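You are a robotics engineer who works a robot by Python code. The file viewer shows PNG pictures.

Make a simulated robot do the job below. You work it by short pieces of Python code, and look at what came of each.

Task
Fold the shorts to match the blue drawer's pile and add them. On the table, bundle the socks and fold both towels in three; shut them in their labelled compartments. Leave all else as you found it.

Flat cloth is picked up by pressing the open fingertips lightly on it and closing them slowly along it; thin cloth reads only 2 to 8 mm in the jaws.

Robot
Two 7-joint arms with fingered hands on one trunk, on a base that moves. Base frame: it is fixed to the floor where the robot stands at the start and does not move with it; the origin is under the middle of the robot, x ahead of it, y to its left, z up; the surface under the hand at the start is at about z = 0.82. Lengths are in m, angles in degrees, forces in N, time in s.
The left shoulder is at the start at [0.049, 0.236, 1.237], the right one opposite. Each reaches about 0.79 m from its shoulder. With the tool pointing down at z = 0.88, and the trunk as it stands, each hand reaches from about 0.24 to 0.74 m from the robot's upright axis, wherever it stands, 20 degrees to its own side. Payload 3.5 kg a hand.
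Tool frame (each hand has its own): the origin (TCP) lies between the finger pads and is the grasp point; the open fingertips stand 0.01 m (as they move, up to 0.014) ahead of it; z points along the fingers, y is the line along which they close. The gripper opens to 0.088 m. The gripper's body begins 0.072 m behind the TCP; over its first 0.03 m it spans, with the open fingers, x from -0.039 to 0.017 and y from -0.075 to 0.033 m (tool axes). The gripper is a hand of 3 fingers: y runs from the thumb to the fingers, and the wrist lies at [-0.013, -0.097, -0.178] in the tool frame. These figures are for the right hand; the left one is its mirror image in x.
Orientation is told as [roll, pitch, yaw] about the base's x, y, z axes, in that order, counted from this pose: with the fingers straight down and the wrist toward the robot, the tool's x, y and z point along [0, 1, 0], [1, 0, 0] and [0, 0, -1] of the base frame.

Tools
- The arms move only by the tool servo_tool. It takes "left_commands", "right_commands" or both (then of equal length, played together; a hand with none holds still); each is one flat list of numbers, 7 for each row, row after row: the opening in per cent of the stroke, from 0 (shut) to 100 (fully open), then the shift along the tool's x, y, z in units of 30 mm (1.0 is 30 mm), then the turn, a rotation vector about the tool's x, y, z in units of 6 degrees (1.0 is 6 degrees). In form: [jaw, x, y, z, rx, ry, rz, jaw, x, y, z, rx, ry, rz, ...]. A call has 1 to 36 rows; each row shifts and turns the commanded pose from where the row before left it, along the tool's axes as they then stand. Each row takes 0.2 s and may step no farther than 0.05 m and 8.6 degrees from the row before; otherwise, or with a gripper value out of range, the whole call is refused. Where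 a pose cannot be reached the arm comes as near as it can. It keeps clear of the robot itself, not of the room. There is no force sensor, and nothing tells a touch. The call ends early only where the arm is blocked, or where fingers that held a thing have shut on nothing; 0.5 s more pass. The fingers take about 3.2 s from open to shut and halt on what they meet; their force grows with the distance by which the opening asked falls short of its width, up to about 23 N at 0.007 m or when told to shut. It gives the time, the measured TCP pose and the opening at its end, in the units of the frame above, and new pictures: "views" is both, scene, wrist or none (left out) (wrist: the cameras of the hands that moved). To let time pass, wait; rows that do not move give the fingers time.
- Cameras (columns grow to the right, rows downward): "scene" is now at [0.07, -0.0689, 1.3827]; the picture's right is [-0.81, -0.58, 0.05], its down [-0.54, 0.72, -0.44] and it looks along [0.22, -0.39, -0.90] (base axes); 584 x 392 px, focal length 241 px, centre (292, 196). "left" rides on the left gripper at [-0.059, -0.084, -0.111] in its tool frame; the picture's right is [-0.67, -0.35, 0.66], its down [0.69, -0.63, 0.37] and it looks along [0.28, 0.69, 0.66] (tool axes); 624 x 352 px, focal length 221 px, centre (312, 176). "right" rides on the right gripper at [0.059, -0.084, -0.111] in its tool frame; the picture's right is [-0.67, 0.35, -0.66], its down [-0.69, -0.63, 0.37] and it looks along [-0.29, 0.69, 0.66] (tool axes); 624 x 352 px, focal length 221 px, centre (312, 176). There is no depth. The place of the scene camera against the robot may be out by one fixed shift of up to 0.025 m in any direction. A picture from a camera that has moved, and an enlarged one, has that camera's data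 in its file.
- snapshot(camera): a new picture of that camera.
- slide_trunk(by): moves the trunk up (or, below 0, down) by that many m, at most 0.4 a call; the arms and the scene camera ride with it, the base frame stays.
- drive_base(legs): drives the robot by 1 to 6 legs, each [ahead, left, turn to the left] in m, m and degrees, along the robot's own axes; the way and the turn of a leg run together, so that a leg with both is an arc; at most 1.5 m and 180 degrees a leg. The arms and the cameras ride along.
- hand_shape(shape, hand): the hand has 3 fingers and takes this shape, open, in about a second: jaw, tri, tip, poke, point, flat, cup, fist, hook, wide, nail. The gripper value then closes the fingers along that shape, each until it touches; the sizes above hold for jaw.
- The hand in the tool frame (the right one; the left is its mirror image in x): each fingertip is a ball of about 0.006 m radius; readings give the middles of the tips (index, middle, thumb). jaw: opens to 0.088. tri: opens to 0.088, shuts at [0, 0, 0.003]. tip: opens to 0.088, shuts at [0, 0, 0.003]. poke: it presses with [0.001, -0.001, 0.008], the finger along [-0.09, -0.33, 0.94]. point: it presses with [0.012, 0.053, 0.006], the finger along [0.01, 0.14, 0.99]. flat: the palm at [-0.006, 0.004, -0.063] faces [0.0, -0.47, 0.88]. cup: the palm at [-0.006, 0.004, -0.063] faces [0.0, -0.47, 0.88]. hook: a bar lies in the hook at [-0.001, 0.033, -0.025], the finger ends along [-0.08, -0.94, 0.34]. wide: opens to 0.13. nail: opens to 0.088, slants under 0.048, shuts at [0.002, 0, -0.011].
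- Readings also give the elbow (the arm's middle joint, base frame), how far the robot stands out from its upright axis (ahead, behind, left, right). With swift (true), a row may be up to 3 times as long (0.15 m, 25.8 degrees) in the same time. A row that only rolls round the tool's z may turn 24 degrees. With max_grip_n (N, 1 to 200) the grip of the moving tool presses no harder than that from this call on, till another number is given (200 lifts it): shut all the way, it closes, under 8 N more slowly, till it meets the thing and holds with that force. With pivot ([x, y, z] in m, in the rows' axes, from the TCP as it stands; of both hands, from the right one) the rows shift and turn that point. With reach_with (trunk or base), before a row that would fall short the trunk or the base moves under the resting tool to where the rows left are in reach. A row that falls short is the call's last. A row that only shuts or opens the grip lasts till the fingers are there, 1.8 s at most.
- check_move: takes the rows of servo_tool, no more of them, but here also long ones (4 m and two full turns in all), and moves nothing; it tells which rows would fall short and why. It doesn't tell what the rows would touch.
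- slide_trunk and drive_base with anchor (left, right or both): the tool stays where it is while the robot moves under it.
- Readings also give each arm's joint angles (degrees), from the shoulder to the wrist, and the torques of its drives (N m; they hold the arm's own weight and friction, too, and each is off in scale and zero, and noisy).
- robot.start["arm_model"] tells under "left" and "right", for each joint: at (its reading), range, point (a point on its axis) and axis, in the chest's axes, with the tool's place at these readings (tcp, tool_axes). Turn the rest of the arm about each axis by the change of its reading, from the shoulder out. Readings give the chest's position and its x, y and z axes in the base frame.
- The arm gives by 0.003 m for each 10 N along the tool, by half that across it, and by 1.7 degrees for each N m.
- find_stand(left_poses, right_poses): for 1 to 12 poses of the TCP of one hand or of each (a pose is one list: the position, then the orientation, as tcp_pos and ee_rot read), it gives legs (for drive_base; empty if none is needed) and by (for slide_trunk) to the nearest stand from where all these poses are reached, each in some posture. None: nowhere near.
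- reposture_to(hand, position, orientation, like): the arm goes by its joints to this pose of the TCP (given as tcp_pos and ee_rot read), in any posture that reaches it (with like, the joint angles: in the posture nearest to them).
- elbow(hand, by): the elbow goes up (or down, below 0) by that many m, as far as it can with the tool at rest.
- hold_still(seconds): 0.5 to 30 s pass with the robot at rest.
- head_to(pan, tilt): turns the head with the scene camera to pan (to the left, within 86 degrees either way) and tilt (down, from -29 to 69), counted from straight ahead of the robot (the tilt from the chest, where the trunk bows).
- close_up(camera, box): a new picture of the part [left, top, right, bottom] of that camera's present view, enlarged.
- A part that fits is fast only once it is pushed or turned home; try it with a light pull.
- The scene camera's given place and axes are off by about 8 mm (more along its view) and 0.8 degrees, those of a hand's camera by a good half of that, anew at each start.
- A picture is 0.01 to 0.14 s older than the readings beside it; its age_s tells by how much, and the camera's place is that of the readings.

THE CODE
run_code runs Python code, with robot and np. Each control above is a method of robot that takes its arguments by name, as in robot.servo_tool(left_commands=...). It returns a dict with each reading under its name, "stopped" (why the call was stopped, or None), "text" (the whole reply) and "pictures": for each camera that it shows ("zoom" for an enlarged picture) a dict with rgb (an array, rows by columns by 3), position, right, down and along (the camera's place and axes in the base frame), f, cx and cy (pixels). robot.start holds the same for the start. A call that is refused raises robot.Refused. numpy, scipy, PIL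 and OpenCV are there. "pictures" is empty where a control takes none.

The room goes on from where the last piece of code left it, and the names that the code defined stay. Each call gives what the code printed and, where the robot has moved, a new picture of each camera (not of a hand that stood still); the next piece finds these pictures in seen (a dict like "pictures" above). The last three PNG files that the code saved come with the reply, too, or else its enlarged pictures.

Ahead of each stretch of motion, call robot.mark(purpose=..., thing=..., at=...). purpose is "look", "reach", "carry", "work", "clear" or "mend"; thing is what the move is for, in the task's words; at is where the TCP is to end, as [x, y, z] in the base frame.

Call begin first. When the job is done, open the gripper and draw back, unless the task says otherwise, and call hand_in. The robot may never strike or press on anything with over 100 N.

Request:
begin()

```text
The code runs in /workdir/runs/start0.
t: 0.0
left_tcp_pos: [0.5341, -0.0152, 1.1324]
left_ee_rot: [0.1, 0.1, 0.0]
left_grip_width: 0.0876
left_shape: jaw
left_fingertips: [[-0.0055, 0.0488, 0.002], [0.0093, 0.0497, 0.0033], [-0.0007, -0.05, 0.0013]]
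left_joint angles: [74.5, 13.5, -34.0, 89.2, 81.6, -140.4, 109.0]
left_joint torques: [14.69, 1.95, 6.25, 1.94, -0.15, -0.02, 0.03]
left_elbow: [0.34, 0.219, 1.154]
right_tcp_pos: [0.338, -0.422, 0.8936]
right_ee_rot: [0.0, 0.1, 0.1]
right_grip_width: 0.0876
right_shape: jaw
right_fingertips: [[0.0052, 0.0484, 0.0023], [-0.0091, 0.0495, 0.0036], [0.0009, -0.0502, 0.0023]]
right_joint angles: [-13.4, 97.3, -21.8, 124.3, 38.1, -34.9, 78.1]
right_joint torques: [4.06, 9.28, 4.74, 1.57, -0.11, 0.07, 0.02]
right_elbow: [0.038, -0.542, 1.248]
trunk travel left (down, up): [-0.301, 0.153]
robot x, y, heading: [0.0005, -0.0023, -0.2]
stands out: [0.6, 0.23, 0.3, 0.61]
chest position: [-0.0082, -0.0022, 1.2258]
chest axes: [[0.9978, 0.0001, -0.0659], [0.0, 1.0, 0.0018], [0.0659, -0.0018, 0.9978]]
head pan, tilt: [-54.4, 61.6]
at 0 s; pictures: scene, right, left
```

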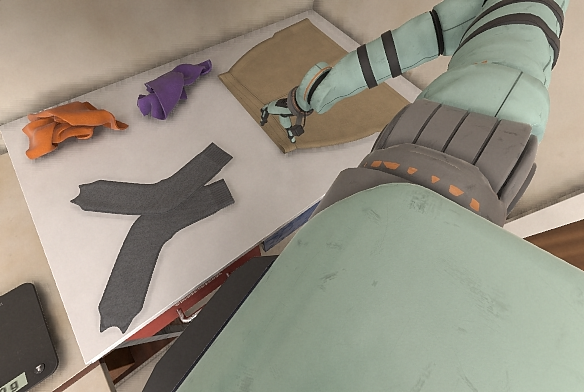

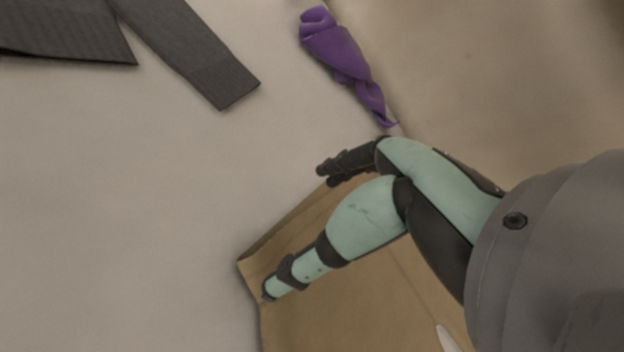

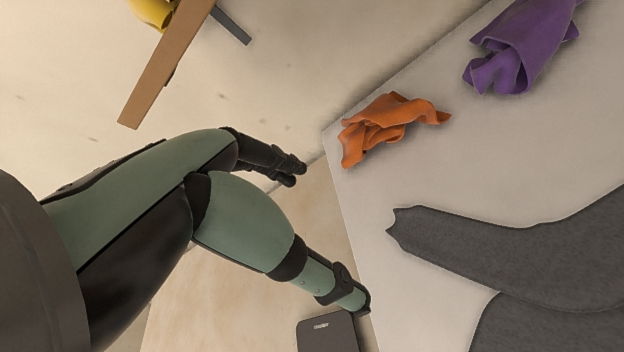

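```python
import numpy as np, json
from PIL import Image
print(robot.start.keys())
print(robot.start['arm_model'])
for k,v in robot.start['pictures'].items():
    print(k,{a:b for a,b in v.items() if a!='rgb'})
r=robot.close_up(camera='scene',box=[60,180,360,392])
print(r['text'])
print({a:b for a,b in r['pictures']['zoom'].items() if a!='rgb'})
```

```text
dict_keys(['stopped', 'text', 't', 'left_tcp_pos', 'left_ee_rot', 'left_grip_width', 'left_shape', 'left_fingertips', 'left_joint angles', 'left_joint torques', 'left_elbow', 'right_tcp_pos', 'right_ee_rot', 'right_grip_width', 'right_shape', 'right_fingertips', 'right_joint angles', 'right_joint torques', 'right_elbow', 'trunk travel left (down, up)', 'robot x, y, heading', 'stands out', 'chest position', 'chest axes', 'head pan, tilt', 'pictures', 'arm_model'])
{'left': {'at': [74.51, 13.54, -33.96, 89.23, 81.63, -140.36, 108.98], 'range': [[-66.0, 170.0], [-23.0, 147.0], [-147.0, 147.0], [2.0, 144.0], [-164.0, 164.0], [-164.0, 164.0], [-172.0, 172.0]], 'point': [[0.0374, 0.1752, 0.0008], [0.0566, 0.2383, 0.0146], [0.1435, 0.2398, -0.0099], [0.3517, 0.2213, -0.0495], [0.3976, 0.1516, -0.0021], [0.4363, 0.0019, 0.1156], [0.4723, 0.0018, 0.074]], 'axis': [[0.0005, -0.9559, -0.2938], [0.2652, -0.2832, 0.9217], [-0.9623, -0.0175, 0.2715], [-0.1985, -0.6372, -0.7447], [-0.1989, 0.7702, -0.606], [-0.9467, 0.2811, -0.1574], [-0.6536, 0.0017, 0.7568]], 'slides': [False, False, False, False, False, False, False], 'tcp': [0.5448, -0.0112, -0.0553], 'tool_axes': [[-0.0002, 1.0, -0.0024], [0.9978, 0.0003, 0.0665], [0.0665, -0.0024, -0.9978]]}, 'right': {'at': [-13.38, 97.31, -21.82, 124.3, 38.07, -34.93, 78.14], 'range': [[-66.0, 170.0], [-23.0, 147.0], [-147.0, 147.0], [2.0, 144.0], [-164.0, 164.0], [-164.0, 164.0], [-172.0,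 172.0]], 'point': [[0.0374, -0.1708, 0.0014], [0.0328, -0.2381, 0.002], [0.0291, -0.3275, 0.0141], [0.0444, -0.5394, 0.0259], [0.1207, -0.522, -0.0294], [0.2567, -0.431, -0.1344], [0.2927, -0.4311, -0.176]], 'axis': [[-0.0007, -0.9548, 0.2972], [-0.9733, 0.0689, 0.219], [-0.0401, -0.9903, 0.1334], [0.5716, 0.0868, 0.816], [0.6997, 0.468, -0.5399], [0.9685, -0.1763, 0.1758], [0.6535, -0.0019, -0.7569]], 'slides': [False, False, False, False, False, False, False], 'tcp': [0.3652, -0.4188, -0.3054], 'tool_axes': [[-0.0011, 1.0, -0.0035], [0.9978, 0.0013, 0.0664], [0.0664, -0.0034, -0.9978]]}}
scene {'position': array([ 0.07  , -0.0689,  1.3827]), 'right': array([-0.811 , -0.5827,  0.0525]), 'down': array([-0.5425,  0.7154, -0.4403]), 'along': array([ 0.219 , -0.3856, -0.8963]), 'f': 241.1, 'cx': 292.0, 'cy': 196.0, 'age_s': 0.014}
right {'position': array([ 0.2535, -0.363 ,  1.0047]), 'right': array([ 0.3511, -0.6703,  0.6538]), 'down': array([-0.6295, -0.6858, -0.3651]), 'along': array([ 0.6931, -0.2835, -0.6628]), 'f': 220.8, 'cx': 312.0, 'cy': 176.0, 'age_s': 0.027}
left {'position': array([ 0.4501, -0.0742,  1.2435]), 'right': array([-0.3499, -0.6686, -0.6562]), 'down': array([-0.6307,  0.686 , -0.3627]), 'along': array([ 0.6927,  0.2869, -0.6617]), 'f': 220.8, 'cx': 312.0, 'cy': 176.0, 'age_s': 0.04}
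1.85 times; it has an f, cx and cy of its own
{'position': array([ 0.07  , -0.0689,  1.3827]), 'right': array([-0.811 , -0.5827,  0.0525]), 'down': array([-0.5425,  0.7154, -0.4403]), 'along': array([ 0.219 , -0.3856, -0.8963]), 'f': 445.8, 'cx': 443.6, 'cy': 29.6, 'age_s': 0.014}
at 0 s; pictures: 002_zoom.png
```

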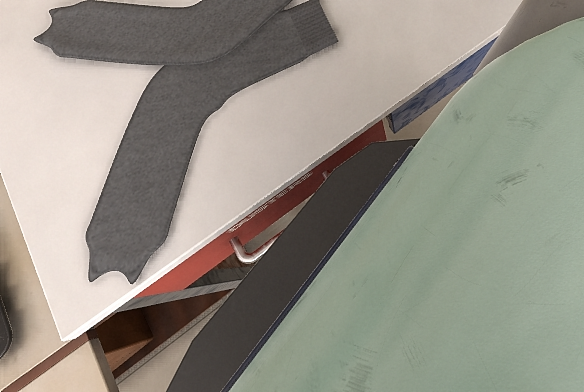

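```python
import cv2, pickle, os
from scipy.spatial.transform import Rotation as Rot
def ray(p,u,v):
    d=np.array(p['along'])+np.array(p['right'])*(u-p['cx'])/p['f']+np.array(p['down'])*(v-p['cy'])/p['f']
    return d/np.linalg.norm(d)
def hit(p,u,v,z=0.82):
    d=ray(p,u,v); o=np.array(p['position'])
    return o+d*(z-o[2])/d[2]
def hitx(p,u,v,x):
    d=ray(p,u,v); o=np.array(p['position'])
    return o+d*(x-o[0])/d[0]
def proj(p,P):
    P=np.asarray(P,float); d=P-np.array(p['position'])
    zz=d@np.array(p['along'])
    return np.stack([p['cx']+p['f']*(d@np.array(p['right']))/zz,p['cy']+p['f']*(d@np.array(p['down']))/zz],-1)
def tri(obs):
    A=np.zeros((3,3));b=np.zeros(3)
    for p,u,v in obs:
        d=ray(p,u,v);M=np.eye(3)-np.outer(d,d);A+=M;b+=M@np.array(p['position'])
    X=np.linalg.solve(A,b)
    return X,[np.round(proj(p,X)-[u,v],1) for p,u,v in obs]
def ortho(p,z=0.82,xr=(0.15,0.85),yr=(-0.85,0.3),res=0.001,name=None,grid=0.05):
    xs=np.arange(xr[1],xr[0],-res); ys=np.arange(yr[1],yr[0],-res)
    Y,X=np.meshgrid(ys,xs)
    P=np.stack([X,Y,np.full_like(X,z)],-1)
    uv=proj(p,P).astype(np.float32)
    beh=((P-np.array(p['position']))@np.array(p['along']))<0.01
    uv[beh]=-10
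    im=cv2.remap(np.ascontiguousarray(p['rgb']),uv[...,0]-0.5,uv[...,1]-0.5,cv2.INTER_CUBIC)
    if name:
        savegrid(im,xr,yr,res,name,grid)
    return im
def savegrid(im,xr,yr,res,name,grid=0.05):
    o=im.copy(); g=im.copy()
    for x in np.arange(np.ceil(xr[0]/grid)*grid,xr[1],grid):
        r_=int(round((xr[1]-x)/res)); cv2.line(g,(0,r_),(o.shape[1],r_),(0,255,255),1)
    for y in np.arange(np.ceil(yr[0]/grid)*grid,yr[1],grid):
        c=int(round((yr[1]-y)/res)); cv2.line(g,(c,0),(c,o.shape[0]),(0,255,255),1)
    o=cv2.addWeighted(o,0.75,g,0.25,0)
    for x in np.arange(np.ceil(xr[0]/grid)*grid,xr[1],grid):
        r_=int(round((xr[1]-x)/res)); cv2.putText(o,'%.2f'%x,(2,r_-2),0,0.38,(255,255,0),1)
    for y in np.arange(np.ceil(yr[0]/grid)*grid,yr[1],grid):
        c=int(round((yr[1]-y)/res)); cv2.putText(o,'%.2f'%y,(c-16,11),0,0.36,(255,255,0),1)
    Image.fromarray(o).save(name)
P0=robot.start['pictures']
robot.mark(purpose='look',thing='table and drawers',at=robot.start['right_tcp_pos'])
r=robot.head_to(pan=0,tilt=45)
print(r['text'])
S1=r['pictures']['scene']
```

```text
t: 1.6
left_tcp_pos: [0.5341, -0.015, 1.1322]
left_ee_rot: [0.1, 0.1, 0.0]
left_grip_width: 0.0876
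left_shape: jaw
left_fingertips: [[-0.0055, 0.0488, 0.002], [0.0093, 0.0497, 0.0033], [-0.0007, -0.05, 0.0013]]
left_joint angles: [74.5, 13.5, -34.0, 89.2, 81.7, -140.5, 109.0]
left_joint torques: [14.53, 2.27, 5.99, 2.01, -0.17, -0.02, 0.04]
left_elbow: [0.34, 0.219, 1.154]
right_tcp_pos: [0.3376, -0.422, 0.8938]
right_ee_rot: [0.1, 0.2, 0.1]
right_grip_width: 0.0878
right_shape: jaw
right_fingertips: [[0.0052, 0.0484, 0.0023], [-0.0091, 0.0495, 0.0036], [0.0009, -0.0502, 0.0023]]
right_joint angles: [-13.5, 97.5, -21.8, 124.3, 38.1, -34.8, 78.2]
right_joint torques: [4.44, 9.04, 4.8, 1.36, -0.13, 0.06, 0.0]
right_elbow: [0.038, -0.542, 1.249]
trunk travel left (down, up): [-0.301, 0.153]
robot x, y, heading: [0.0005, -0.0023, -0.2]
stands out: [0.6, 0.23, 0.3, 0.61]
chest position: [-0.0081, -0.0022, 1.2258]
chest axes: [[0.9978, 0.0001, -0.0659], [0.0, 1.0, 0.0018], [0.0659, -0.0017, 0.9978]]
head pan, tilt: [-0.1, 45.1]
at 2 s; pictures: scene
```

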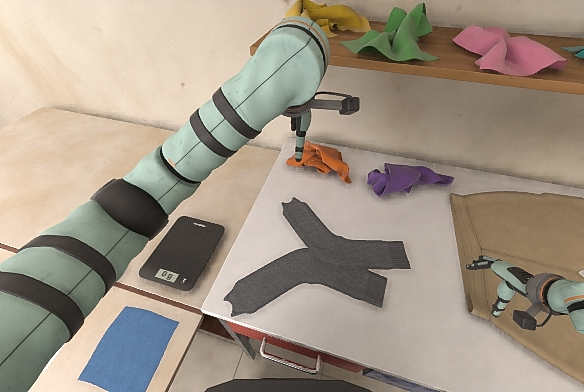

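```python
z=robot.close_up(camera='scene',box=[260,120,470,260]); Z1=z['pictures']['zoom']
Image.fromarray(Z1['rgb']).save('a1.png')
z=robot.close_up(camera='scene',box=[200,280,440,392]); Z2=z['pictures']['zoom']
Image.fromarray(Z2['rgb']).save('a2.png')
ortho(S1,xr=(0.1,0.95),yr=(-0.8,0.5),res=0.0012,name='a3.png')
r=robot.head_to(pan=-45,tilt=42)
S2=r['pictures']['scene']
```

```text
at 3 s; pictures: scene, a1.png, a2.png, a3.png
```

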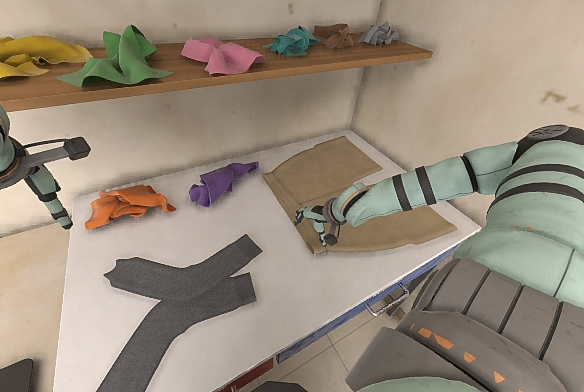

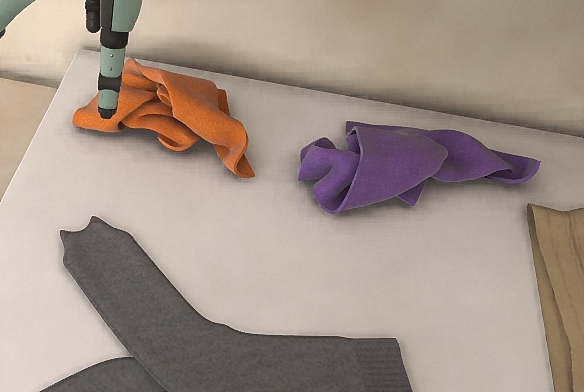

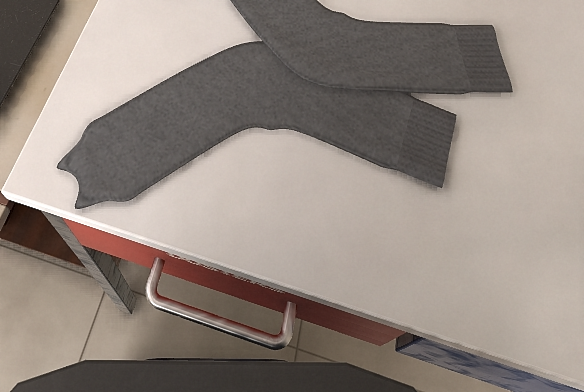

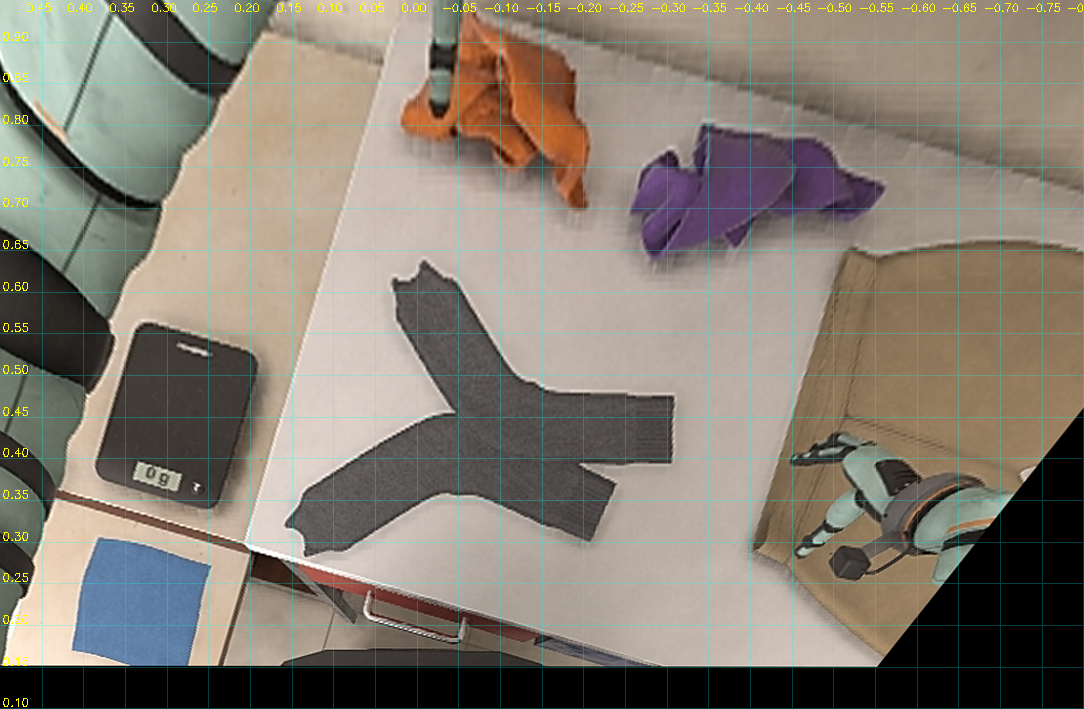

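```python
z=robot.close_up(camera='scene',box=[250,110,500,280]); Image.fromarray(z['pictures']['zoom']['rgb']).save('a1.png')
ortho(S2,xr=(-0.3,0.95),yr=(-1.4,0.2),res=0.0015,name='a3.png',grid=0.1)
r=robot.head_to(pan=-86,tilt=35)
S3=r['pictures']['scene']; Image.fromarray(S3['rgb']).save('a2.png')
r=robot.head_to(pan=80,tilt=40)
S4=r['pictures']['scene']
```

```text
at 8 s; pictures: scene, a1.png, a3.png, a2.png
```

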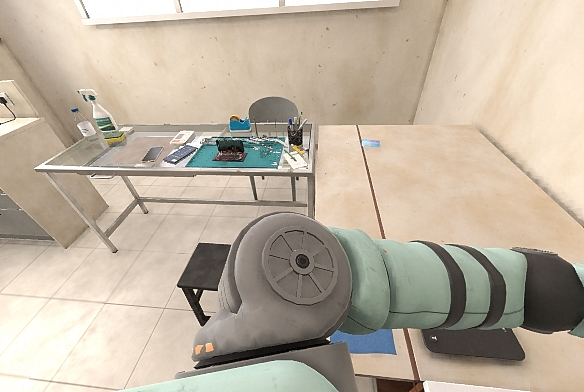

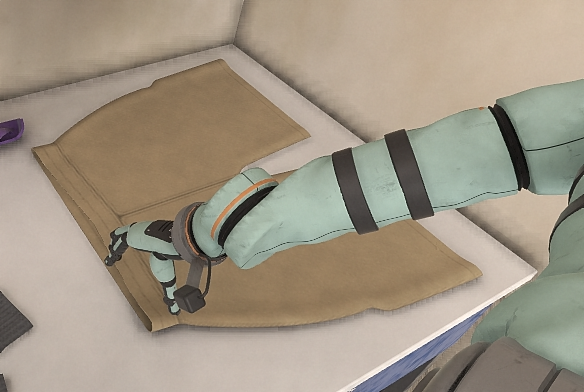

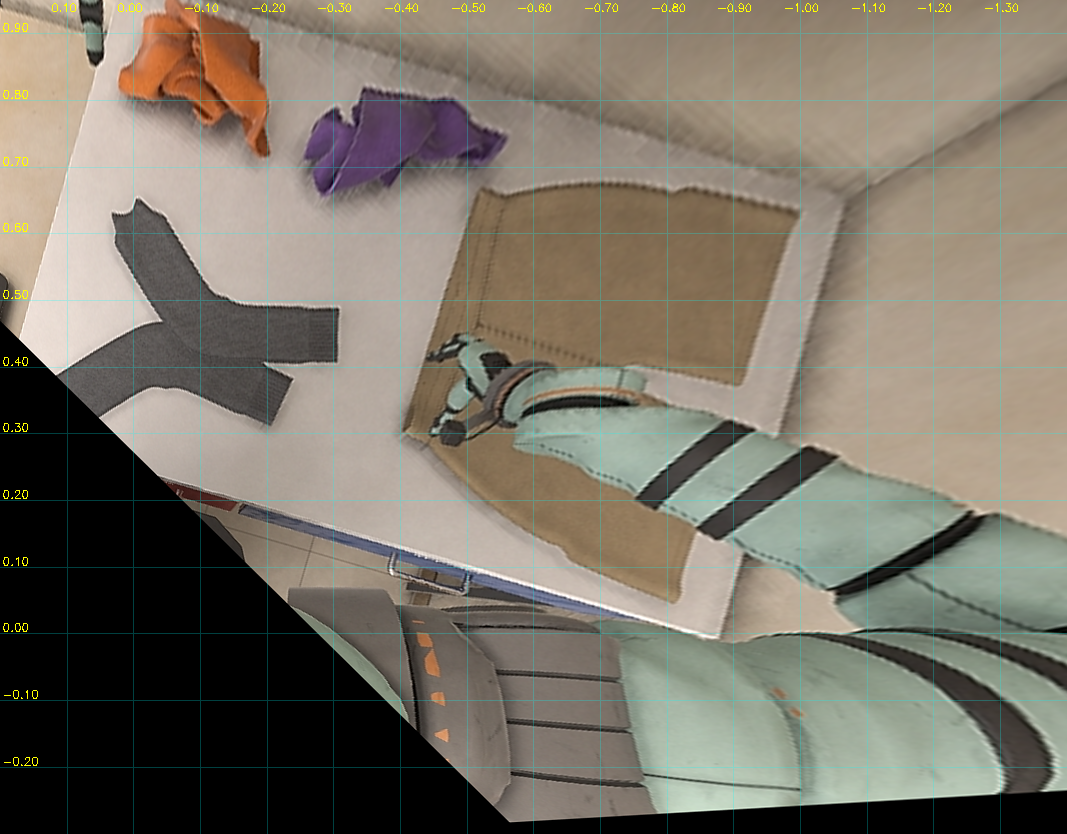

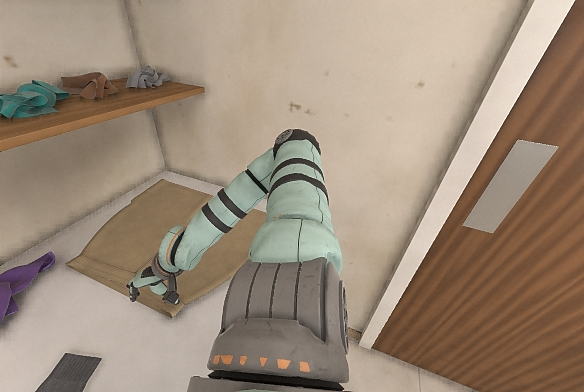

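```python
TH=np.radians(-15.5)
RW=np.array([[np.cos(TH),-np.sin(TH),0],[np.sin(TH),np.cos(TH),0],[0,0,1]])  # W->base
def toW(P): return np.asarray(P,float)@RW
def toB(P): return np.asarray(P,float)@RW.T
def camW(p):
    q=dict(p)
    for k in ['position','right','down','along']: q[k]=toW(p[k])
    return q
np.set_printoptions(precision=4,suppress=True,linewidth=160)
S0w,S1w,S2w,S3w,S4w=[camW(p) for p in (P0['scene'],S1,S2,S3,S4)]
L0w,R0w=camW(P0['left']),camW(P0['right'])
print('door floor',hit(S3w,360,346,0),hit(S3w,480,391,0), hit(S3w,345,328,0))
print('table corners',hit(S1w,202,311),hit(S1w,284,139),hit(S2w,485,229),hit(S2w,351,128),hit(S2w,75,194))
print('S0',hit(S0w,85,363),hit(S0w,0,126),hit(S0w,312,10))
print('back-left corner tri',tri([(S1w,284,139),(L0w,322,131)]))
print('sock toe tri',tri([(S1w,294.5,197),(L0w,394,208)]), tri([(S1w,282,203),(L0w,386,231)]))
print('cuff tri',tri([(S1w,411,268),(R0w,221,111)]),tri([(S1w,402,241),(R0w,260,84)]),tri([(S1w,387,277),(R0w,138,65)]))
print('cuff tri',tri([(S0w,233,157),(R0w,221,111)]),tri([(S0w,213,142),(R0w,260,84)]))
print('shelf left front corner',tri([(S1w,250,47),(L0w,118,122)]))
print('stool',hit(S4w,178,286,0.45),hit(S4w,198,243,0.45), 'side table',hit(S4w,315,125,0.8),hit(S4w,315,215,0.8))
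ortho(S4w,z=0.8,xr=(-1.0,1.0),yr=(0.0,1.8),res=0.002,name='a1.png',grid=0.1)
ortho(S2w,z=0.82,xr=(0.1,1.0),yr=(-1.0,0.35),res=0.00125,name='a2.png',grid=0.05)
```

```text
door floor [-0.1766 -0.8386  0.    ] [-0.7728 -0.8477  0.    ] [-0.0813 -0.906   0.    ]
table corners [0.2298 0.2748 0.82  ] [0.9079 0.2828 0.82  ] [ 0.2186 -0.8511  0.82  ] [ 0.9209 -0.8706  0.82  ] [0.9659 0.2764 0.82  ]
S0 [0.247  0.2829 0.82  ] [0.951  0.2711 0.82  ] [ 0.9142 -0.8603  0.82  ]
back-left corner tri (array([1.2463, 0.3946, 0.5761]), [array([-0.6, -1.5]), array([1.8, 0.7])])
sock toe tri (array([0.6578, 0.1733, 0.7733]), [array([-0.6, -0.3]), array([ 1.2, -0.3])]) (array([0.6146, 0.2058, 0.7814]), [array([-0.8, -0.5]), array([ 1.5, -0.2])])
cuff tri (array([ 0.4782, -0.1948,  0.8162]), [array([ 1.5, -3.7]), array([-10.3,   3.1])]) (array([ 0.5509, -0.174 ,  0.8196]), [array([ 1.8, -2.6]), array([-7.2,  1.2])]) (array([ 0.4391, -0.1348,  0.8093]), [array([ 0.7, -3.5]), array([-10.9,   3.5])])
cuff tri (array([ 0.4892, -0.1927,  0.8109]), [array([-0.7, -1.5]), array([-4.3,  1.8])]) (array([ 0.5599, -0.1738,  0.8186]), [array([-0.3, -1.2]), array([-2.6,  0.6])])
shelf left front corner (array([0.6472, 0.2627, 1.2387]), [array([ 1.6, -3.4]), array([4.8, 6.9])])
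stool [-0.6107  0.6176  0.45  ] [-0.6147  0.8584  0.45  ] side table [-0.0185  1.4903  0.8   ] [-0.0017  0.7341  0.8   ]
at 8 s; pictures: a1.png, a2.png
```

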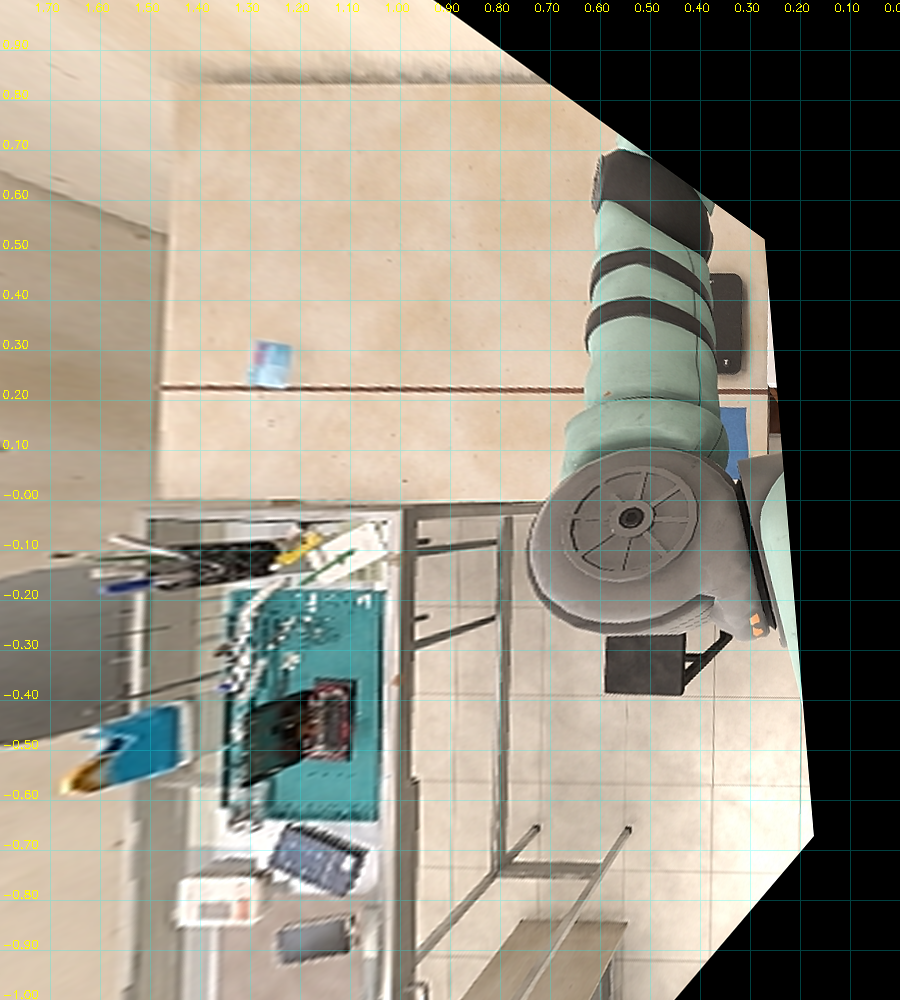

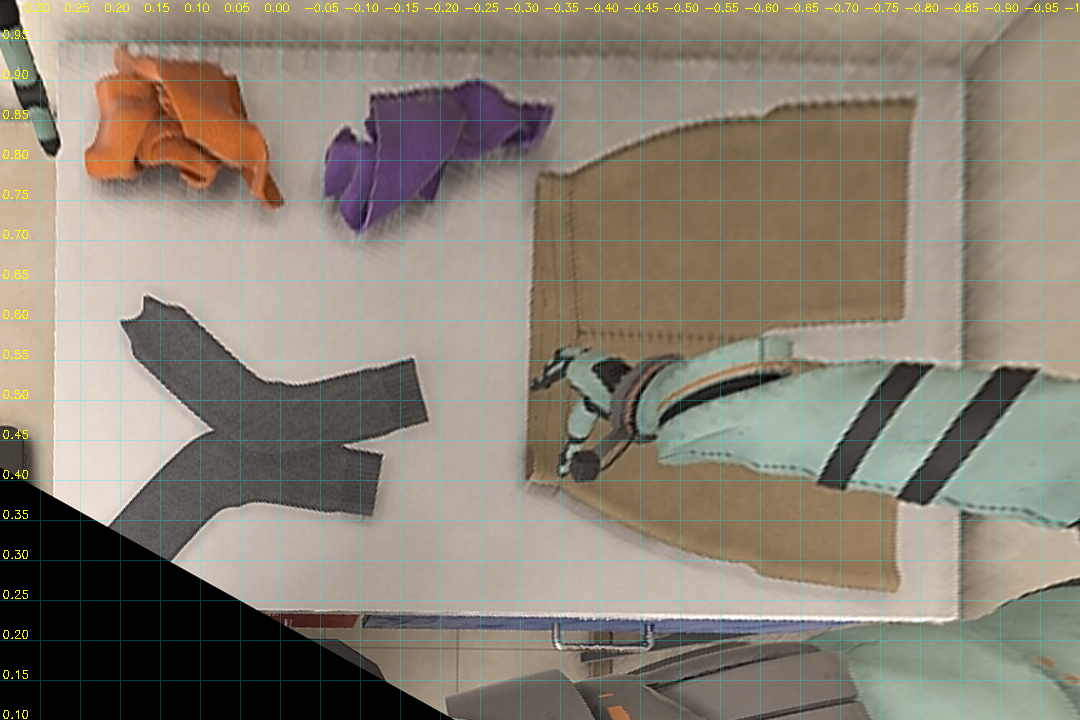

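```python
R0=np.array([[0,1,0],[1,0,0],[0,0,-1]],float).T
ST={}
def upd(r):
    for k,v in r.items():
        if k not in('pictures','text'): ST[k]=v
    return r
upd(r)
def rotB(rpy): return Rot.from_euler('xyz',rpy,degrees=True).as_matrix()@R0
def rotW(rpy): return rotB(rpy)   # same convention but in W axes
def rpy_of(R): return Rot.from_matrix(R@R0.T).as_euler('xyz',degrees=True)
def meas(h): return toW(ST[h+'_tcp_pos']), RW.T@rotB(ST[h+'_ee_rot'])
def baseW():
    x,y,a=ST['robot x, y, heading']; p=toW([x,y,0]); return np.array([p[0],p[1],a-np.degrees(TH)])
def status():
    print('t',ST['t'],'stopped',ST['stopped'],'baseW',baseW(),'chestW',toW(ST['chest position']),'trunk',ST['trunk travel left (down, up)'],'out',ST['stands out'])
    for h in('left','right'):
        p,R=meas(h); print(h,p,np.round(rpy_of(R),1),'grip',ST[h+'_grip_width'],'elbow',toW(ST[h+'_elbow']),'q',ST[h+'_joint angles'])
def leg_to(cur,tg):
    a=np.radians(cur[2]); d=np.array(tg[:2])-np.array(cur[:2]); th=np.radians(tg[2]-cur[2])
    am=a+th/2; s=np.sinc(th/2/np.pi)
    v=np.array([np.cos(am)*d[0]+np.sin(am)*d[1],-np.sin(am)*d[0]+np.cos(am)*d[1]])/s
    return [float(v[0]),float(v[1]),float(np.degrees(th))]
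def drive(*tgs,**kw):
    cur=baseW(); legs=[]
    for t in tgs: legs.append(leg_to(cur,t)); cur=np.array(t,float)
    r=upd(robot.drive_base(legs=legs,**kw)); return r
def mark(p,t,atW): robot.mark(purpose=p,thing=t,at=[float(x) for x in toB(atW)])
mark('reach','blue drawer',[0.1,-0.56,0.89])
r=upd(robot.head_to(pan=-10,tilt=45))
r=drive([-0.35,-0.14,0])
status()
S5=r['pictures']['scene'];S5w=camW(S5)
```

```text
t 11.8 stopped None baseW [-0.3443 -0.1388 -0.2   ] chestW [-0.361  -0.1396  1.2257] trunk [-0.301, 0.153] out [0.59, 0.25, 0.3, 0.61]
left [ 0.1827 -0.1519  1.1344] [ 0.1 -0.1  0. ] grip 0.0876 elbow [-0.0075  0.083   1.153 ] q [74.4, 13.7, -33.9, 89.1, 81.5, -140.1, 108.6]
right [-0.013  -0.5588  0.8951] [ 0.1 -0.1  0. ] grip 0.0878 elbow [-0.309  -0.6782  1.247 ] q [-12.9, 97.2, -22.1, 124.3, 38.5, -35.1, 77.9]
at 12 s; pictures: scene, right, left
```

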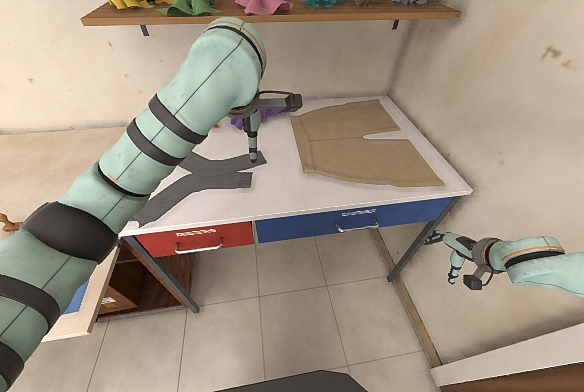

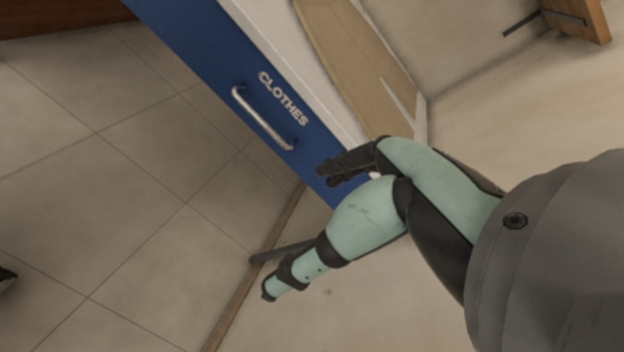

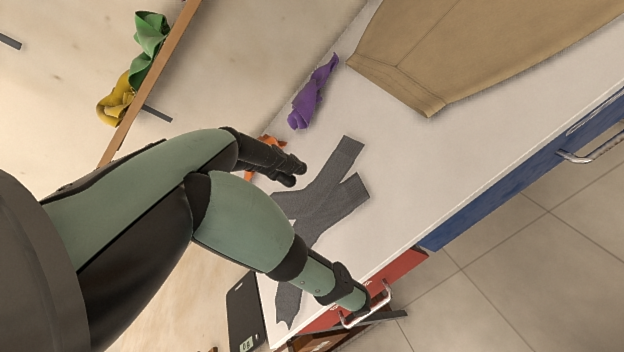

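```python
SZ={'scene':(584,392),'left':(624,352),'right':(624,352)}
BASEF={'scene':(241.1,292,196),'left':(220.8,312,176),'right':(220.8,312,176)}
def chestT(): return np.array(ST['chest position']), np.array(ST['chest axes']).T
def hires(cam,s=3,box=None):
    W_,H_=SZ[cam]; f0,cx0,cy0=BASEF[cam]
    if box is None: box=[0,0,W_,H_]
    box=[max(0,int(box[0])),max(0,int(box[1])),min(W_,int(box[2])),min(H_,int(box[3]))]
    tw,th=int(W_/s),int(H_/s)
    ow,oh=int((box[2]-box[0])*s),int((box[3]-box[1])*s)
    out=np.zeros((oh,ow,3),np.float32); wsum=np.zeros((oh,ow),np.float32)
    nx=max(1,int(np.ceil((box[2]-box[0]-6)/(tw-6)))); ny=max(1,int(np.ceil((box[3]-box[1]-6)/(th-6))))
    xs=np.linspace(box[0],max(box[0],box[2]-tw),nx); ys=np.linspace(box[1],max(box[1],box[3]-th),ny)
    U,V=np.meshgrid(np.arange(ow)+0.5,np.arange(oh)+0.5)
    F,CX,CY=f0*s,(cx0-box[0])*s,(cy0-box[1])*s
    for x in xs:
        for y in ys:
            x=int(min(round(x),W_-tw)); y=int(min(round(y),H_-th))
            z=robot.close_up(camera=cam,box=[x,y,x+tw,y+th])['pictures']['zoom']
            u=((U-CX)/F*z['f']+z['cx']).astype(np.float32); v=((V-CY)/F*z['f']+z['cy']).astype(np.float32)
            h,w=z['rgb'].shape[:2]
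            wt=np.clip(np.minimum(np.minimum(u,w-u),np.minimum(v,h-v))+0.5,0,10)
            out+=cv2.remap(np.ascontiguousarray(z['rgb']),u-0.5,v-0.5,cv2.INTER_LINEAR,borderMode=cv2.BORDER_REPLICATE)*wt[...,None]; wsum+=wt
    q={k:z[k] for k in('position','right','down','along')}
    q.update(rgb=(out/np.maximum(wsum,1e-6)[...,None]).astype(np.uint8),f=F,cx=CX,cy=CY,cam=cam)
    return camW(q)
def show(p,name,box=None,sc=1,step=50,gamma=1.0,pts=None):
    im=p['rgb']
    if box is None: box=[0,0,im.shape[1],im.shape[0]]
    im=np.ascontiguousarray(im[box[1]:box[3],box[0]:box[2]])
    if gamma!=1: im=(255*(im/255.)**gamma).astype(np.uint8)
    im=cv2.resize(im,None,fx=sc,fy=sc,interpolation=cv2.INTER_CUBIC if sc>=1 else cv2.INTER_AREA)
    for x in range(int(np.ceil(box[0]/step)*step),box[2],step):
        c=int((x-box[0])*sc); cv2.line(im,(c,0),(c,8),(255,255,0),1); cv2.putText(im,str(x),(c+2,18),0,0.35,(255,255,0),1)
    for y in range(int(np.ceil(box[1]/step)*step),box[3],step):
        c=int((y-box[1])*sc); cv2.line(im,(0,c),(8,c),(255,255,0),1); cv2.putText(im,str(y),(9,c+4),0,0.35,(255,255,0),1)
    if pts is not None:
        for q in pts:
            cv2.drawMarker(im,(int((q[0]-box[0])*sc),int((q[1]-box[1])*sc)),(255,0,0),cv2.MARKER_CROSS,9,1)
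    Image.fromarray(im).save(name)
H5=hires('scene',3,[100,70,520,330]); HL5=hires('left',2); HR5=hires('right',2)
ST5=dict(ST)
show(H5,'a1.png');show(HL5,'a2.png');show(HR5,'a3.png',gamma=0.7)
print(ST['t'])
```

```text
11.8
at 12 s; pictures: a1.png, a2.png, a3.png
```

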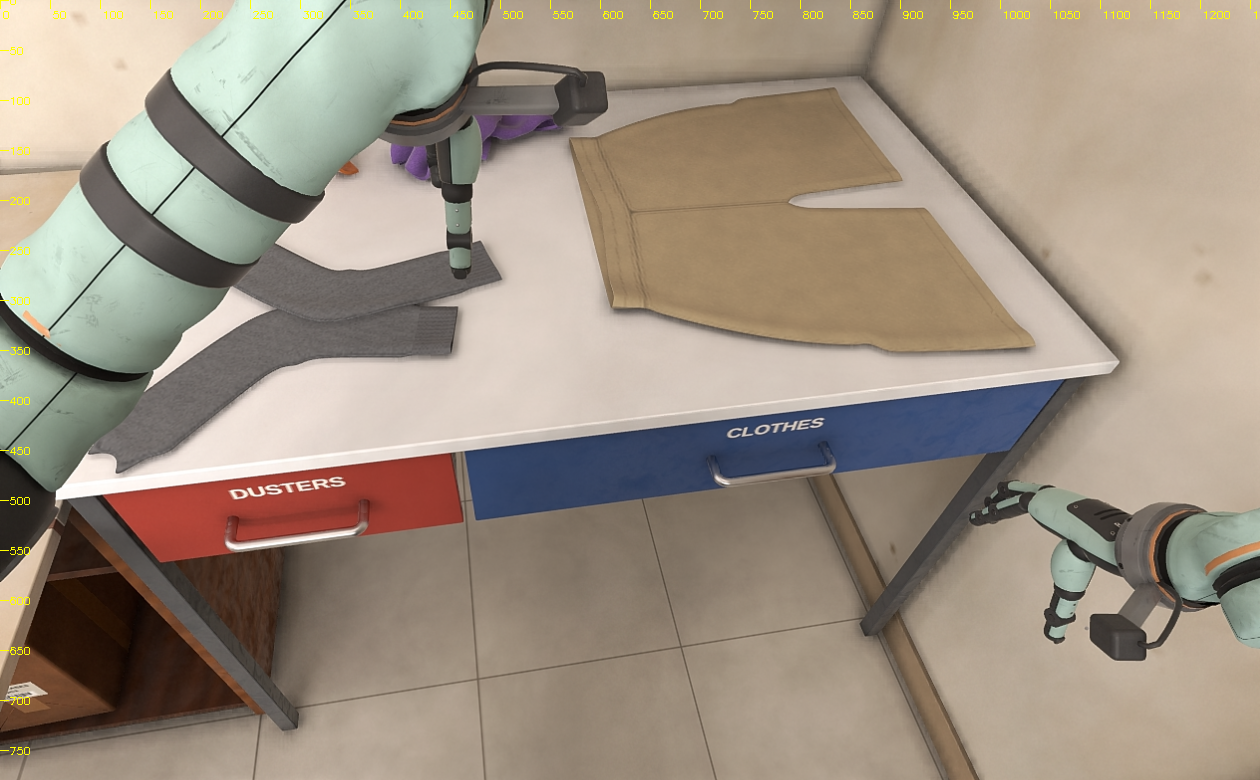

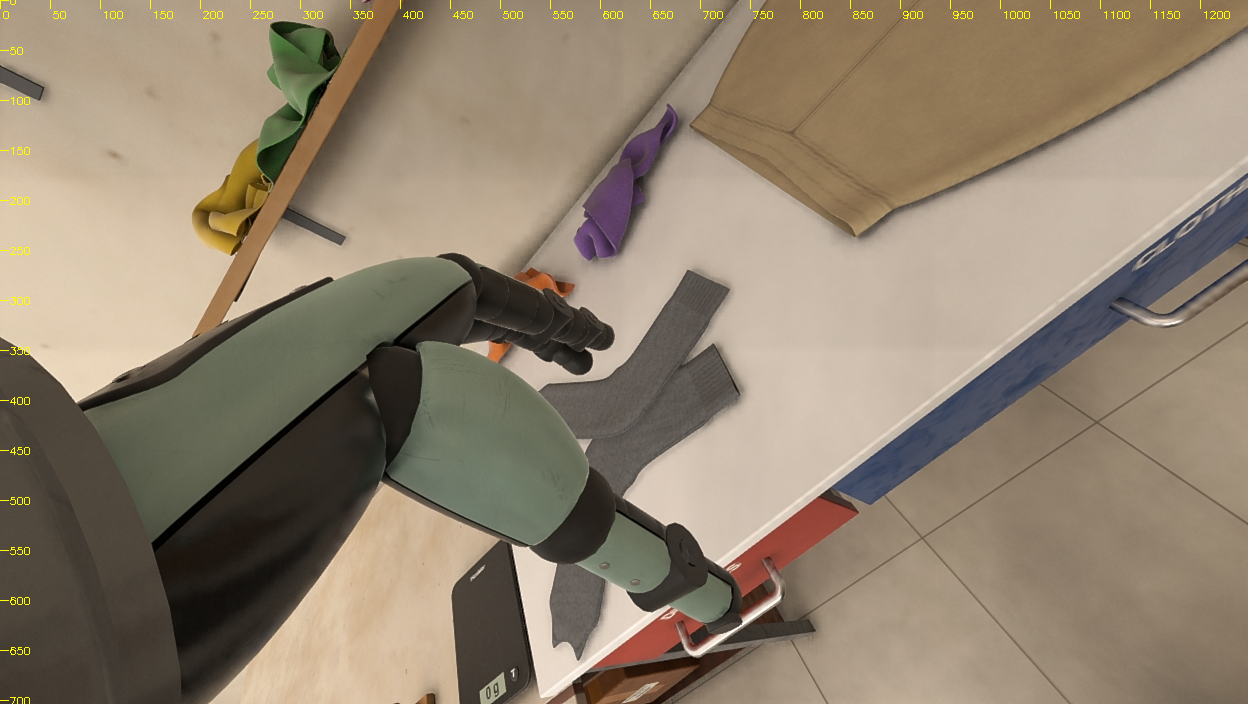

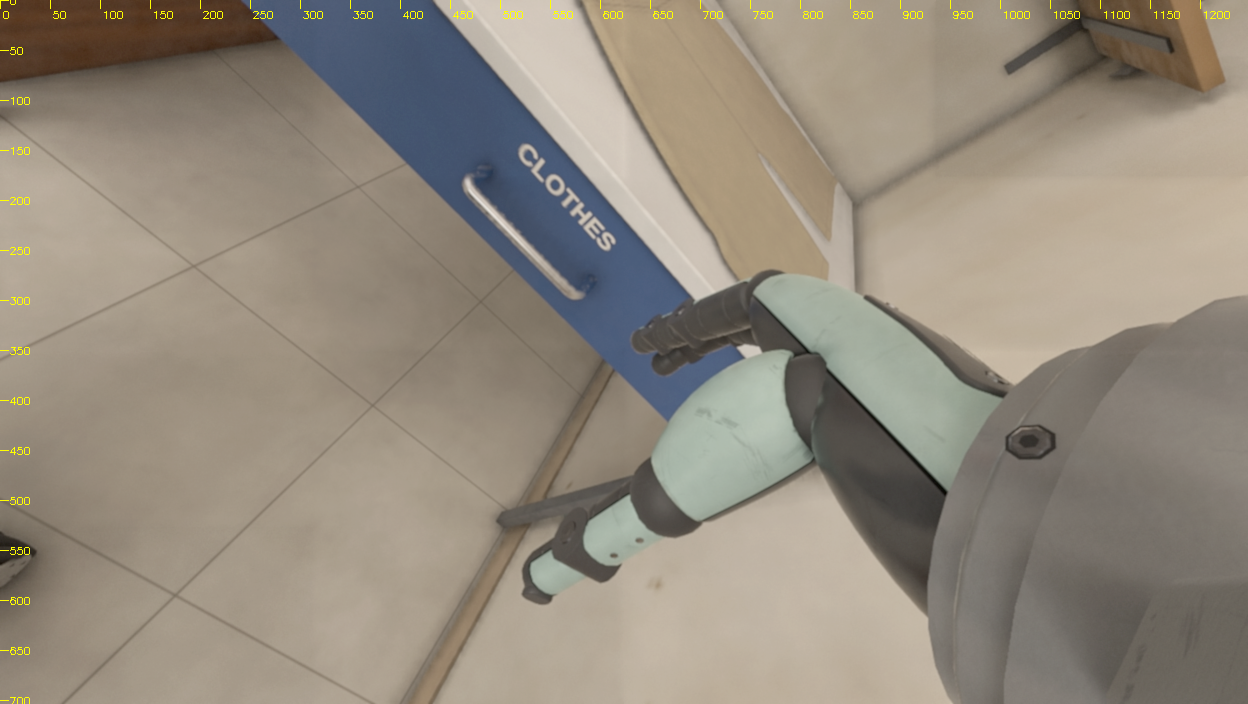

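```python
from scipy.optimize import least_squares
Z1w,Z2w=camW(Z1),camW(Z2)
for p in (S0w,S1w,S2w,S3w,S4w,Z1w,Z2w): p['cam']='scene'
L0w['cam']='left';R0w['cam']='right'
for p in (S0w,S1w,S2w,S3w,S4w,Z1w,Z2w): p['hd']=15.3
H5['hd']=-0.2
OBS={
'wf':[(H5,570,139),(HL5,691,126),(Z1w,528,204),(S2w,262.5,175.5),(S0w,219,76)],
'wn':[(H5,613,307),(HL5,856,236),(S1w,469.5,312),(S2w,316,254),(S0w,285,153.5),(R0w,237,261)],
'fly':[(H5,632,212),(HL5,793,133)],
'cAf':[(H5,481,242),(HL5,688,270),(Z2w,493,25),(Z1w,397,338),(S2w,247,234),(S0w,213,142),(R0w,260,84)],
'cAn':[(H5,501,279),(HL5,729,289),(Z2w,512,91),(S2w,263,251),(S0w,233,157),(R0w,221,111)],
'cBf':[(H5,458,307),(HL5,715,344),(Z2w,456,115),(S2w,251,273),(S0w,224,179),(R0w,138,65)],
'cBn':[(H5,451,353),(HL5,740,394),(Z2w,443,187),(S2w,256,301),(S0w,234.5,203)],
'hl':[(H5,711,459),(HL5,1116,303),(HR5,485,171)],
'hr':[(H5,823,447),(HR5,589,281)],
'BR':[(H5,861,76),(S2w,351,128),(S0w,312,10)],
'crotch':[(H5,788,202),(HR5,760,153)],
'bbl':[(H5,476,519),(HL5,871,503)],
'rbr':[(H5,462,521),(HL5,858,511)],
'FL':[(HL5,543,697),(Z2w,1,189),(S0w,85,363)],
'BL':[(Z1w,80,49),(L0w,322,131),(S2w,75,194),(S0w,0,126)],
'toe1':[(Z1w,93,216),(L0w,394,208)],
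'toe2':[(Z1w,61,231),(L0w,386,231)],
'FR':[(H5,1118,361),(S2w,485,229)],
'bc1':[(H5,722,482),(HL5,1160,321),(HR5,470,183)],
'bc2':[(H5,830,468),(HR5,577,293)],
}
def tipsW(h,S):
    p=toW(S[h+'_tcp_pos']);R=RW.T@rotB(S[h+'_ee_rot']); return [p+R@np.array(t) for t in S[h+'_fingertips']]
tl,tr=tipsW('left',ST5),tipsW('right',ST5)
KN=[(HL5,601,336,tl[0],3),(HL5,578,361,tl[1],3),(HR5,644,341,tr[0],3),(HR5,665,363,tr[1],3),(H5,461,270,tl[2],3),(H5,1057,634,tr[2],3),(H5,977,518,tr[0],5)]
for p,u,v,X,s in KN: print(p['cam'],proj(p,X),u,v)
CAL={'scene':np.zeros(9),'left':np.zeros(6),'right':np.zeros(6)}
def fix(p,cal=None):
    c=(cal or CAL)[p['cam']]; Rc=np.stack([p['right'],p['down'],p['along']],1)
    Rn=Rc@Rot.from_rotvec(c[3:6]).as_matrix(); q=dict(p)
    pos=p['position']+Rc@c[:3]
    if p['cam']=='scene':
        pos=pos+Rot.from_euler('z',p.get('hd',0),degrees=True).apply(c[6:9])
    q.update(position=pos,right=Rn[:,0],down=Rn[:,1],along=Rn[:,2]); return q
def BA(OBS,KN,flat=(),zknown=None):
    names=list(OBS); X0=[tri([(fix(p),u,v) for p,u,v in OBS[n]])[0] for n in names]
    def unp(x): return {'scene':x[:9],'left':x[9:15],'right':x[15:21]},x[21],x[22:].reshape(-1,3)
    def res(x):
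        cal,zt,X=unp(x); o=[]; cache={}
        def F(p):
            if id(p) not in cache: cache[id(p)]=fix(p,cal)
            return cache[id(p)]
        for n,Xi in zip(names,X):
            for p,u,v in OBS[n]: o+=list((proj(F(p),Xi)-[u,v])/(1.0 if p['f']<300 else 1.5))
            for fn,dz in flat:
                if fn==n: o.append((Xi[2]-zt-dz)/0.002)
        for p,u,v,Xk,s in KN: o+=list((proj(F(p),Xk)-[u,v])/s)
        o+=list(cal['scene']/np.array([.005,.005,.008,.01,.01,.01,.012,.012,.012]))
        for h in('left','right'): o+=list(cal[h]/np.array([.003,.003,.004,.006,.006,.006]))
        o.append((zt-(zknown or 0.82))/(0.0005 if zknown else 0.01))
        return np.array(o)
    x0=np.concatenate([CAL['scene'],CAL['left'],CAL['right'],[0.82],np.ravel(X0)])
    s=least_squares(res,x0,loss='soft_l1',x_scale=0.01); cal,zt,X=unp(s.x)
    print('cost',s.cost,'zt',zt); print(cal)
    for n,Xi in zip(names,X): print(n,Xi,[tuple(np.round(proj(fix(p,cal),Xi)-[u,v],1).tolist()) for p,u,v in OBS[n]])
    for p,u,v,Xk,s_ in KN: print(p['cam'],np.round(proj(fix(p,cal),Xk)-[u,v],1))
    return cal,zt,dict(zip(names,X))
FLAT=[(n,0) for n in('BR','FL','BL','FR')]+[(n,0.003) for n in('cAf','cAn','cBf','cBn','toe1','toe2','crotch')]
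cal,zt,PT=BA(OBS,KN,FLAT); CAL.update(cal)
```

```text
left [604.6698 337.4141] 601 336
left [583.2806 361.5048] 578 361
right [644.2495 338.8341] 644 341
right [665.0339 361.7154] 665 363
scene [460.6432 243.6713] 461 270
scene [1061.585   609.5627] 1057 634
scene [984.6349 498.1869] 977 518
cost 25.56549682849689 zt 0.8193620323261774
{'scene': array([ 0.0028, -0.0014,  0.0043,  0.0059,  0.0018, -0.013 ,  0.0037,  0.0018,  0.0107]), 'left': array([ 0.0012,  0.0007,  0.0064,  0.0018, -0.0005,  0.0102]), 'right': array([-0.0001, -0.0005, -0.0059,  0.0009, -0.0015,  0.0012])}
wf [ 0.8017 -0.3317  0.8214] [(0.1, 1.0), (-0.2, 0.6), (0.9, 0.0), (-0.1, -0.8), (-0.7, -0.0)]
wn [ 0.4098 -0.3203  0.824 ] [(-0.5, 0.7), (-0.2, -0.1), (0.5, -0.2), (-1.6, -0.1), (0.4, -0.2), (-0.0, 0.1)]
fly [ 0.5844 -0.3818  0.8335] [(-0.2, 0.1), (0.0, -0.2)]
cAf [ 0.5612 -0.1733  0.8239] [(-0.4, -0.4), (1.1, -0.1), (-0.4, 0.3), (-0.9, 0.6), (-0.4, 0.2), (0.1, 0.7), (1.4, 0.2)]
cAn [ 0.4856 -0.1932  0.8216] [(0.3, -0.4), (0.3, -0.1), (0.5, -0.9), (-0.1, 0.3), (0.3, 0.4), (-0.2, -0.2)]
cBf [ 0.4405 -0.1364  0.8213] [(-0.2, 0.4), (-0.4, -0.6), (0.9, 0.3), (-0.8, -0.3), (0.1, -0.1), (-0.2, -0.1)]
cBn [ 0.3633 -0.1235  0.8229] [(-0.9, 0.3), (0.5, 0.3), (-1.1, -0.5), (1.1, -0.4), (1.0, -0.8)]
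hl [ 0.2449 -0.4119  0.7175] [(0.2, 1.7), (-0.2, 0.3), (1.1, -0.4)]
hr [ 0.2438 -0.5512  0.7168] [(-0.2, 0.3), (0.3, -0.0)]
BR [ 0.952  -0.886   0.8193] [(0.0, -0.0), (-1.2, 1.1), (0.7, -0.7)]
crotch [ 0.5931 -0.6128  0.8222] [(0.4, -0.2), (-0.3, -0.3)]
bbl [ 0.247  -0.1304  0.6545] [(0.5, 0.1), (-0.4, 0.2)]
rbr [ 0.249  -0.113   0.6515] [(0.0, 0.0), (-0.0, 0.0)]
FL [0.2453 0.2813 0.8191] [(-1.0, -1.6), (0.2, 0.2), (0.4, 1.6)]
BL [0.9597 0.2762 0.8191] [(1.1, -1.7), (-0.8, 1.3), (0.1, 3.0), (0.2, -0.4)]
toe1 [0.6365 0.1658 0.822 ] [(0.7, -0.6), (-0.2, 0.7)]
toe2 [0.6024 0.196  0.8225] [(-0.6, -0.1), (0.4, -0.2)]
FR [ 0.2385 -0.8789  0.8204] [(0.4, 1.2), (-2.4, -0.6)]
bc1 [ 0.2146 -0.4142  0.7191] [(-1.1, -1.0), (0.4, -0.4), (-0.6, 0.4)]
bc2 [ 0.2136 -0.5477  0.7196] [(0.6, -1.2), (-1.1, 0.1)]
left [0.  0.3]
left [1.2 0.5]
right [ 0.4 -0.2]
right [-0.4 -0.1]
scene [-0.6 -4.9]
scene [-1.7  0.4]
scene [2.9 2.6]
at 12 s; pictures: none, as the robot has not moved
```

```python
def line3(p1,a1,b1,p2,a2,b2):
    p1,p2=fix(p1),fix(p2)
    n2=np.cross(ray(p2,*a2),ray(p2,*b2)); o=[]
    for a in(a1,b1):
        d=ray(p1,*a); t=((p2['position']-p1['position'])@n2)/(d@n2); o.append(p1['position']+t*d)
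    return o
print(line3(H5,(735,481.5),(818,471),HR5,(482,200),(562,285)))
CMD={}
def sync(h=None):
    for k in([h] if h else['left','right']):
        p,R=meas(k); g=CMD[k][2] if k in CMD else 100.
        CMD[k]=(p,R,g)
sync()
def WP(p=None,r=None,g=None,v=0.04,n=None,a=7.5,stop=False): return dict(p=p,r=r,g=g,v=v,n=n,a=a,stop=stop)
def plan(paths,smooth=True):
    # paths: {hand:[WP,...]} equal lengths -> {hand:[(p,R,g)...]}
    hs=list(paths); N=len(paths[hs[0]]); cur={h:CMD[h] for h in hs}; out={h:[] for h in hs}; keep=[]
    for i in range(N):
        tg={};n=1;st=False
        for h in hs:
            w=paths[h][i] or WP(); p0,Ra,g0=cur[h]
            p1=p0 if w['p'] is None else np.array(w['p'],float)
            Rb=Ra if w['r'] is None else (w['r'] if np.shape(w['r'])==(3,3) else rotW(w['r']))
            g1=g0 if w['g'] is None else w['g']
            rv=Rot.from_matrix(Ra.T@Rb).as_rotvec()
            nn=max(np.linalg.norm(p1-p0)/w['v'],np.degrees(np.linalg.norm(rv))/w['a'])
            n=max(n,int(np.ceil(nn-1e-6)),w['n'] or 1); st=st or w['stop']
            tg[h]=(p1,Rb,g1,rv)
        for h in hs:
            p0,Ra,g0=cur[h];p1,Rb,g1,rv=tg[h]
            for k in range(1,n+1):
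                s=k/n; out[h].append((p0+(p1-p0)*s,Ra@Rot.from_rotvec(rv*s).as_matrix(),g0+(g1-g0)*s))
            cur[h]=(p1,Rb,g1)
        keep+= [False]*(n-1)+[st or i==N-1]
    if smooth:
        for h in hs:
            Pp=np.array([CMD[h][0]]+[o[0] for o in out[h]]); Q=Pp.copy()
            for j in range(1,len(Pp)-1):
                if not keep[j-1]: Q[j]=0.25*Pp[j-1]+0.5*Pp[j]+0.25*Pp[j+1]
            out[h]=[(Q[j+1],o[1],o[2]) for j,o in enumerate(out[h])]
    return out
def rows_of(h,seq,start=None):
    p0,Ra,_=start or CMD[h]; rows=[]
    for p,R,g in seq:
        rows+=[float(np.clip(g,0,100))]+list(Ra.T@(p-p0)/0.03)+list(np.degrees(Rot.from_matrix(Ra.T@R).as_rotvec())/6); p0,Ra=p,R
    return [float(x) for x in rows]
def play(seqs,quiet=False,**kw):
    hs=list(seqs); N=len(seqs[hs[0]]); nc=int(np.ceil(N/36)); edges=np.linspace(0,N,nc+1).round().astype(int)
    for a,b in zip(edges[:-1],edges[1:]):
        args={h+'_commands':rows_of(h,seqs[h][a:b]) for h in hs}
        r=upd(robot.servo_tool(**args,**kw))
        for h in hs: CMD[h]=seqs[h][b-1]
        if r['stopped']:
            print('STOPPED',r['stopped']); 
            for h in hs: sync(h)
            break
    if not quiet:
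        for h in hs:
            p,R=meas(h); print(h,'n',N,'at',p,np.round(rpy_of(R),1),'err',np.round((p-CMD[h][0])*1000,1),'grip',ST[h+'_grip_width'],'elbow',toW(ST[h+'_elbow']),'q',ST[h+'_joint angles'])
    return r
def go(left=None,right=None,smooth=True,**kw):
    paths={h:p for h,p in(('left',left),('right',right)) if p}
    return play(plan(paths,smooth),**kw)
def chk(left=None,right=None):
    paths={h:p for h,p in(('left',left),('right',right)) if p}
    s=plan(paths); N=len(list(s.values())[0]); idx=np.unique(np.linspace(0,N-1,min(N,36)).round().astype(int))
    r=robot.check_move(**{h+'_commands':rows_of(h,[s[h][i] for i in idx]) for h in s}); print(N,'rows:',r['text'][:900]); return r
print(rotW([0,-30,0]))
r=chk(right=[WP([0.15,-0.481,0.79],[0,-32,0],38),WP([0.209,-0.481,0.711],v=0.02),WP([-0.10,-0.481,0.711])],left=[WP([0.05,0.10,0.98],[0,0,0]),None,None])
```

```text
[array([ 0.2117, -0.4304,  0.7186]), array([ 0.214 , -0.534 ,  0.7135])]
[[ 0.     0.866  0.5  ]
 [ 1.     0.     0.   ]
 [ 0.     0.5   -0.866]]
22 rows: every row is in reach
left fingertips at the last pose, as now bent (base frame): [[0.124, 0.066, 0.977], [0.128, 0.079, 0.976], [0.03, 0.097, 0.978]]
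right fingertips at the last pose, as now bent (base frame): [[-0.181, -0.443, 0.736], [-0.183, -0.457, 0.735], [-0.264, -0.425, 0.684]]
at 12 s; pictures: scene
```

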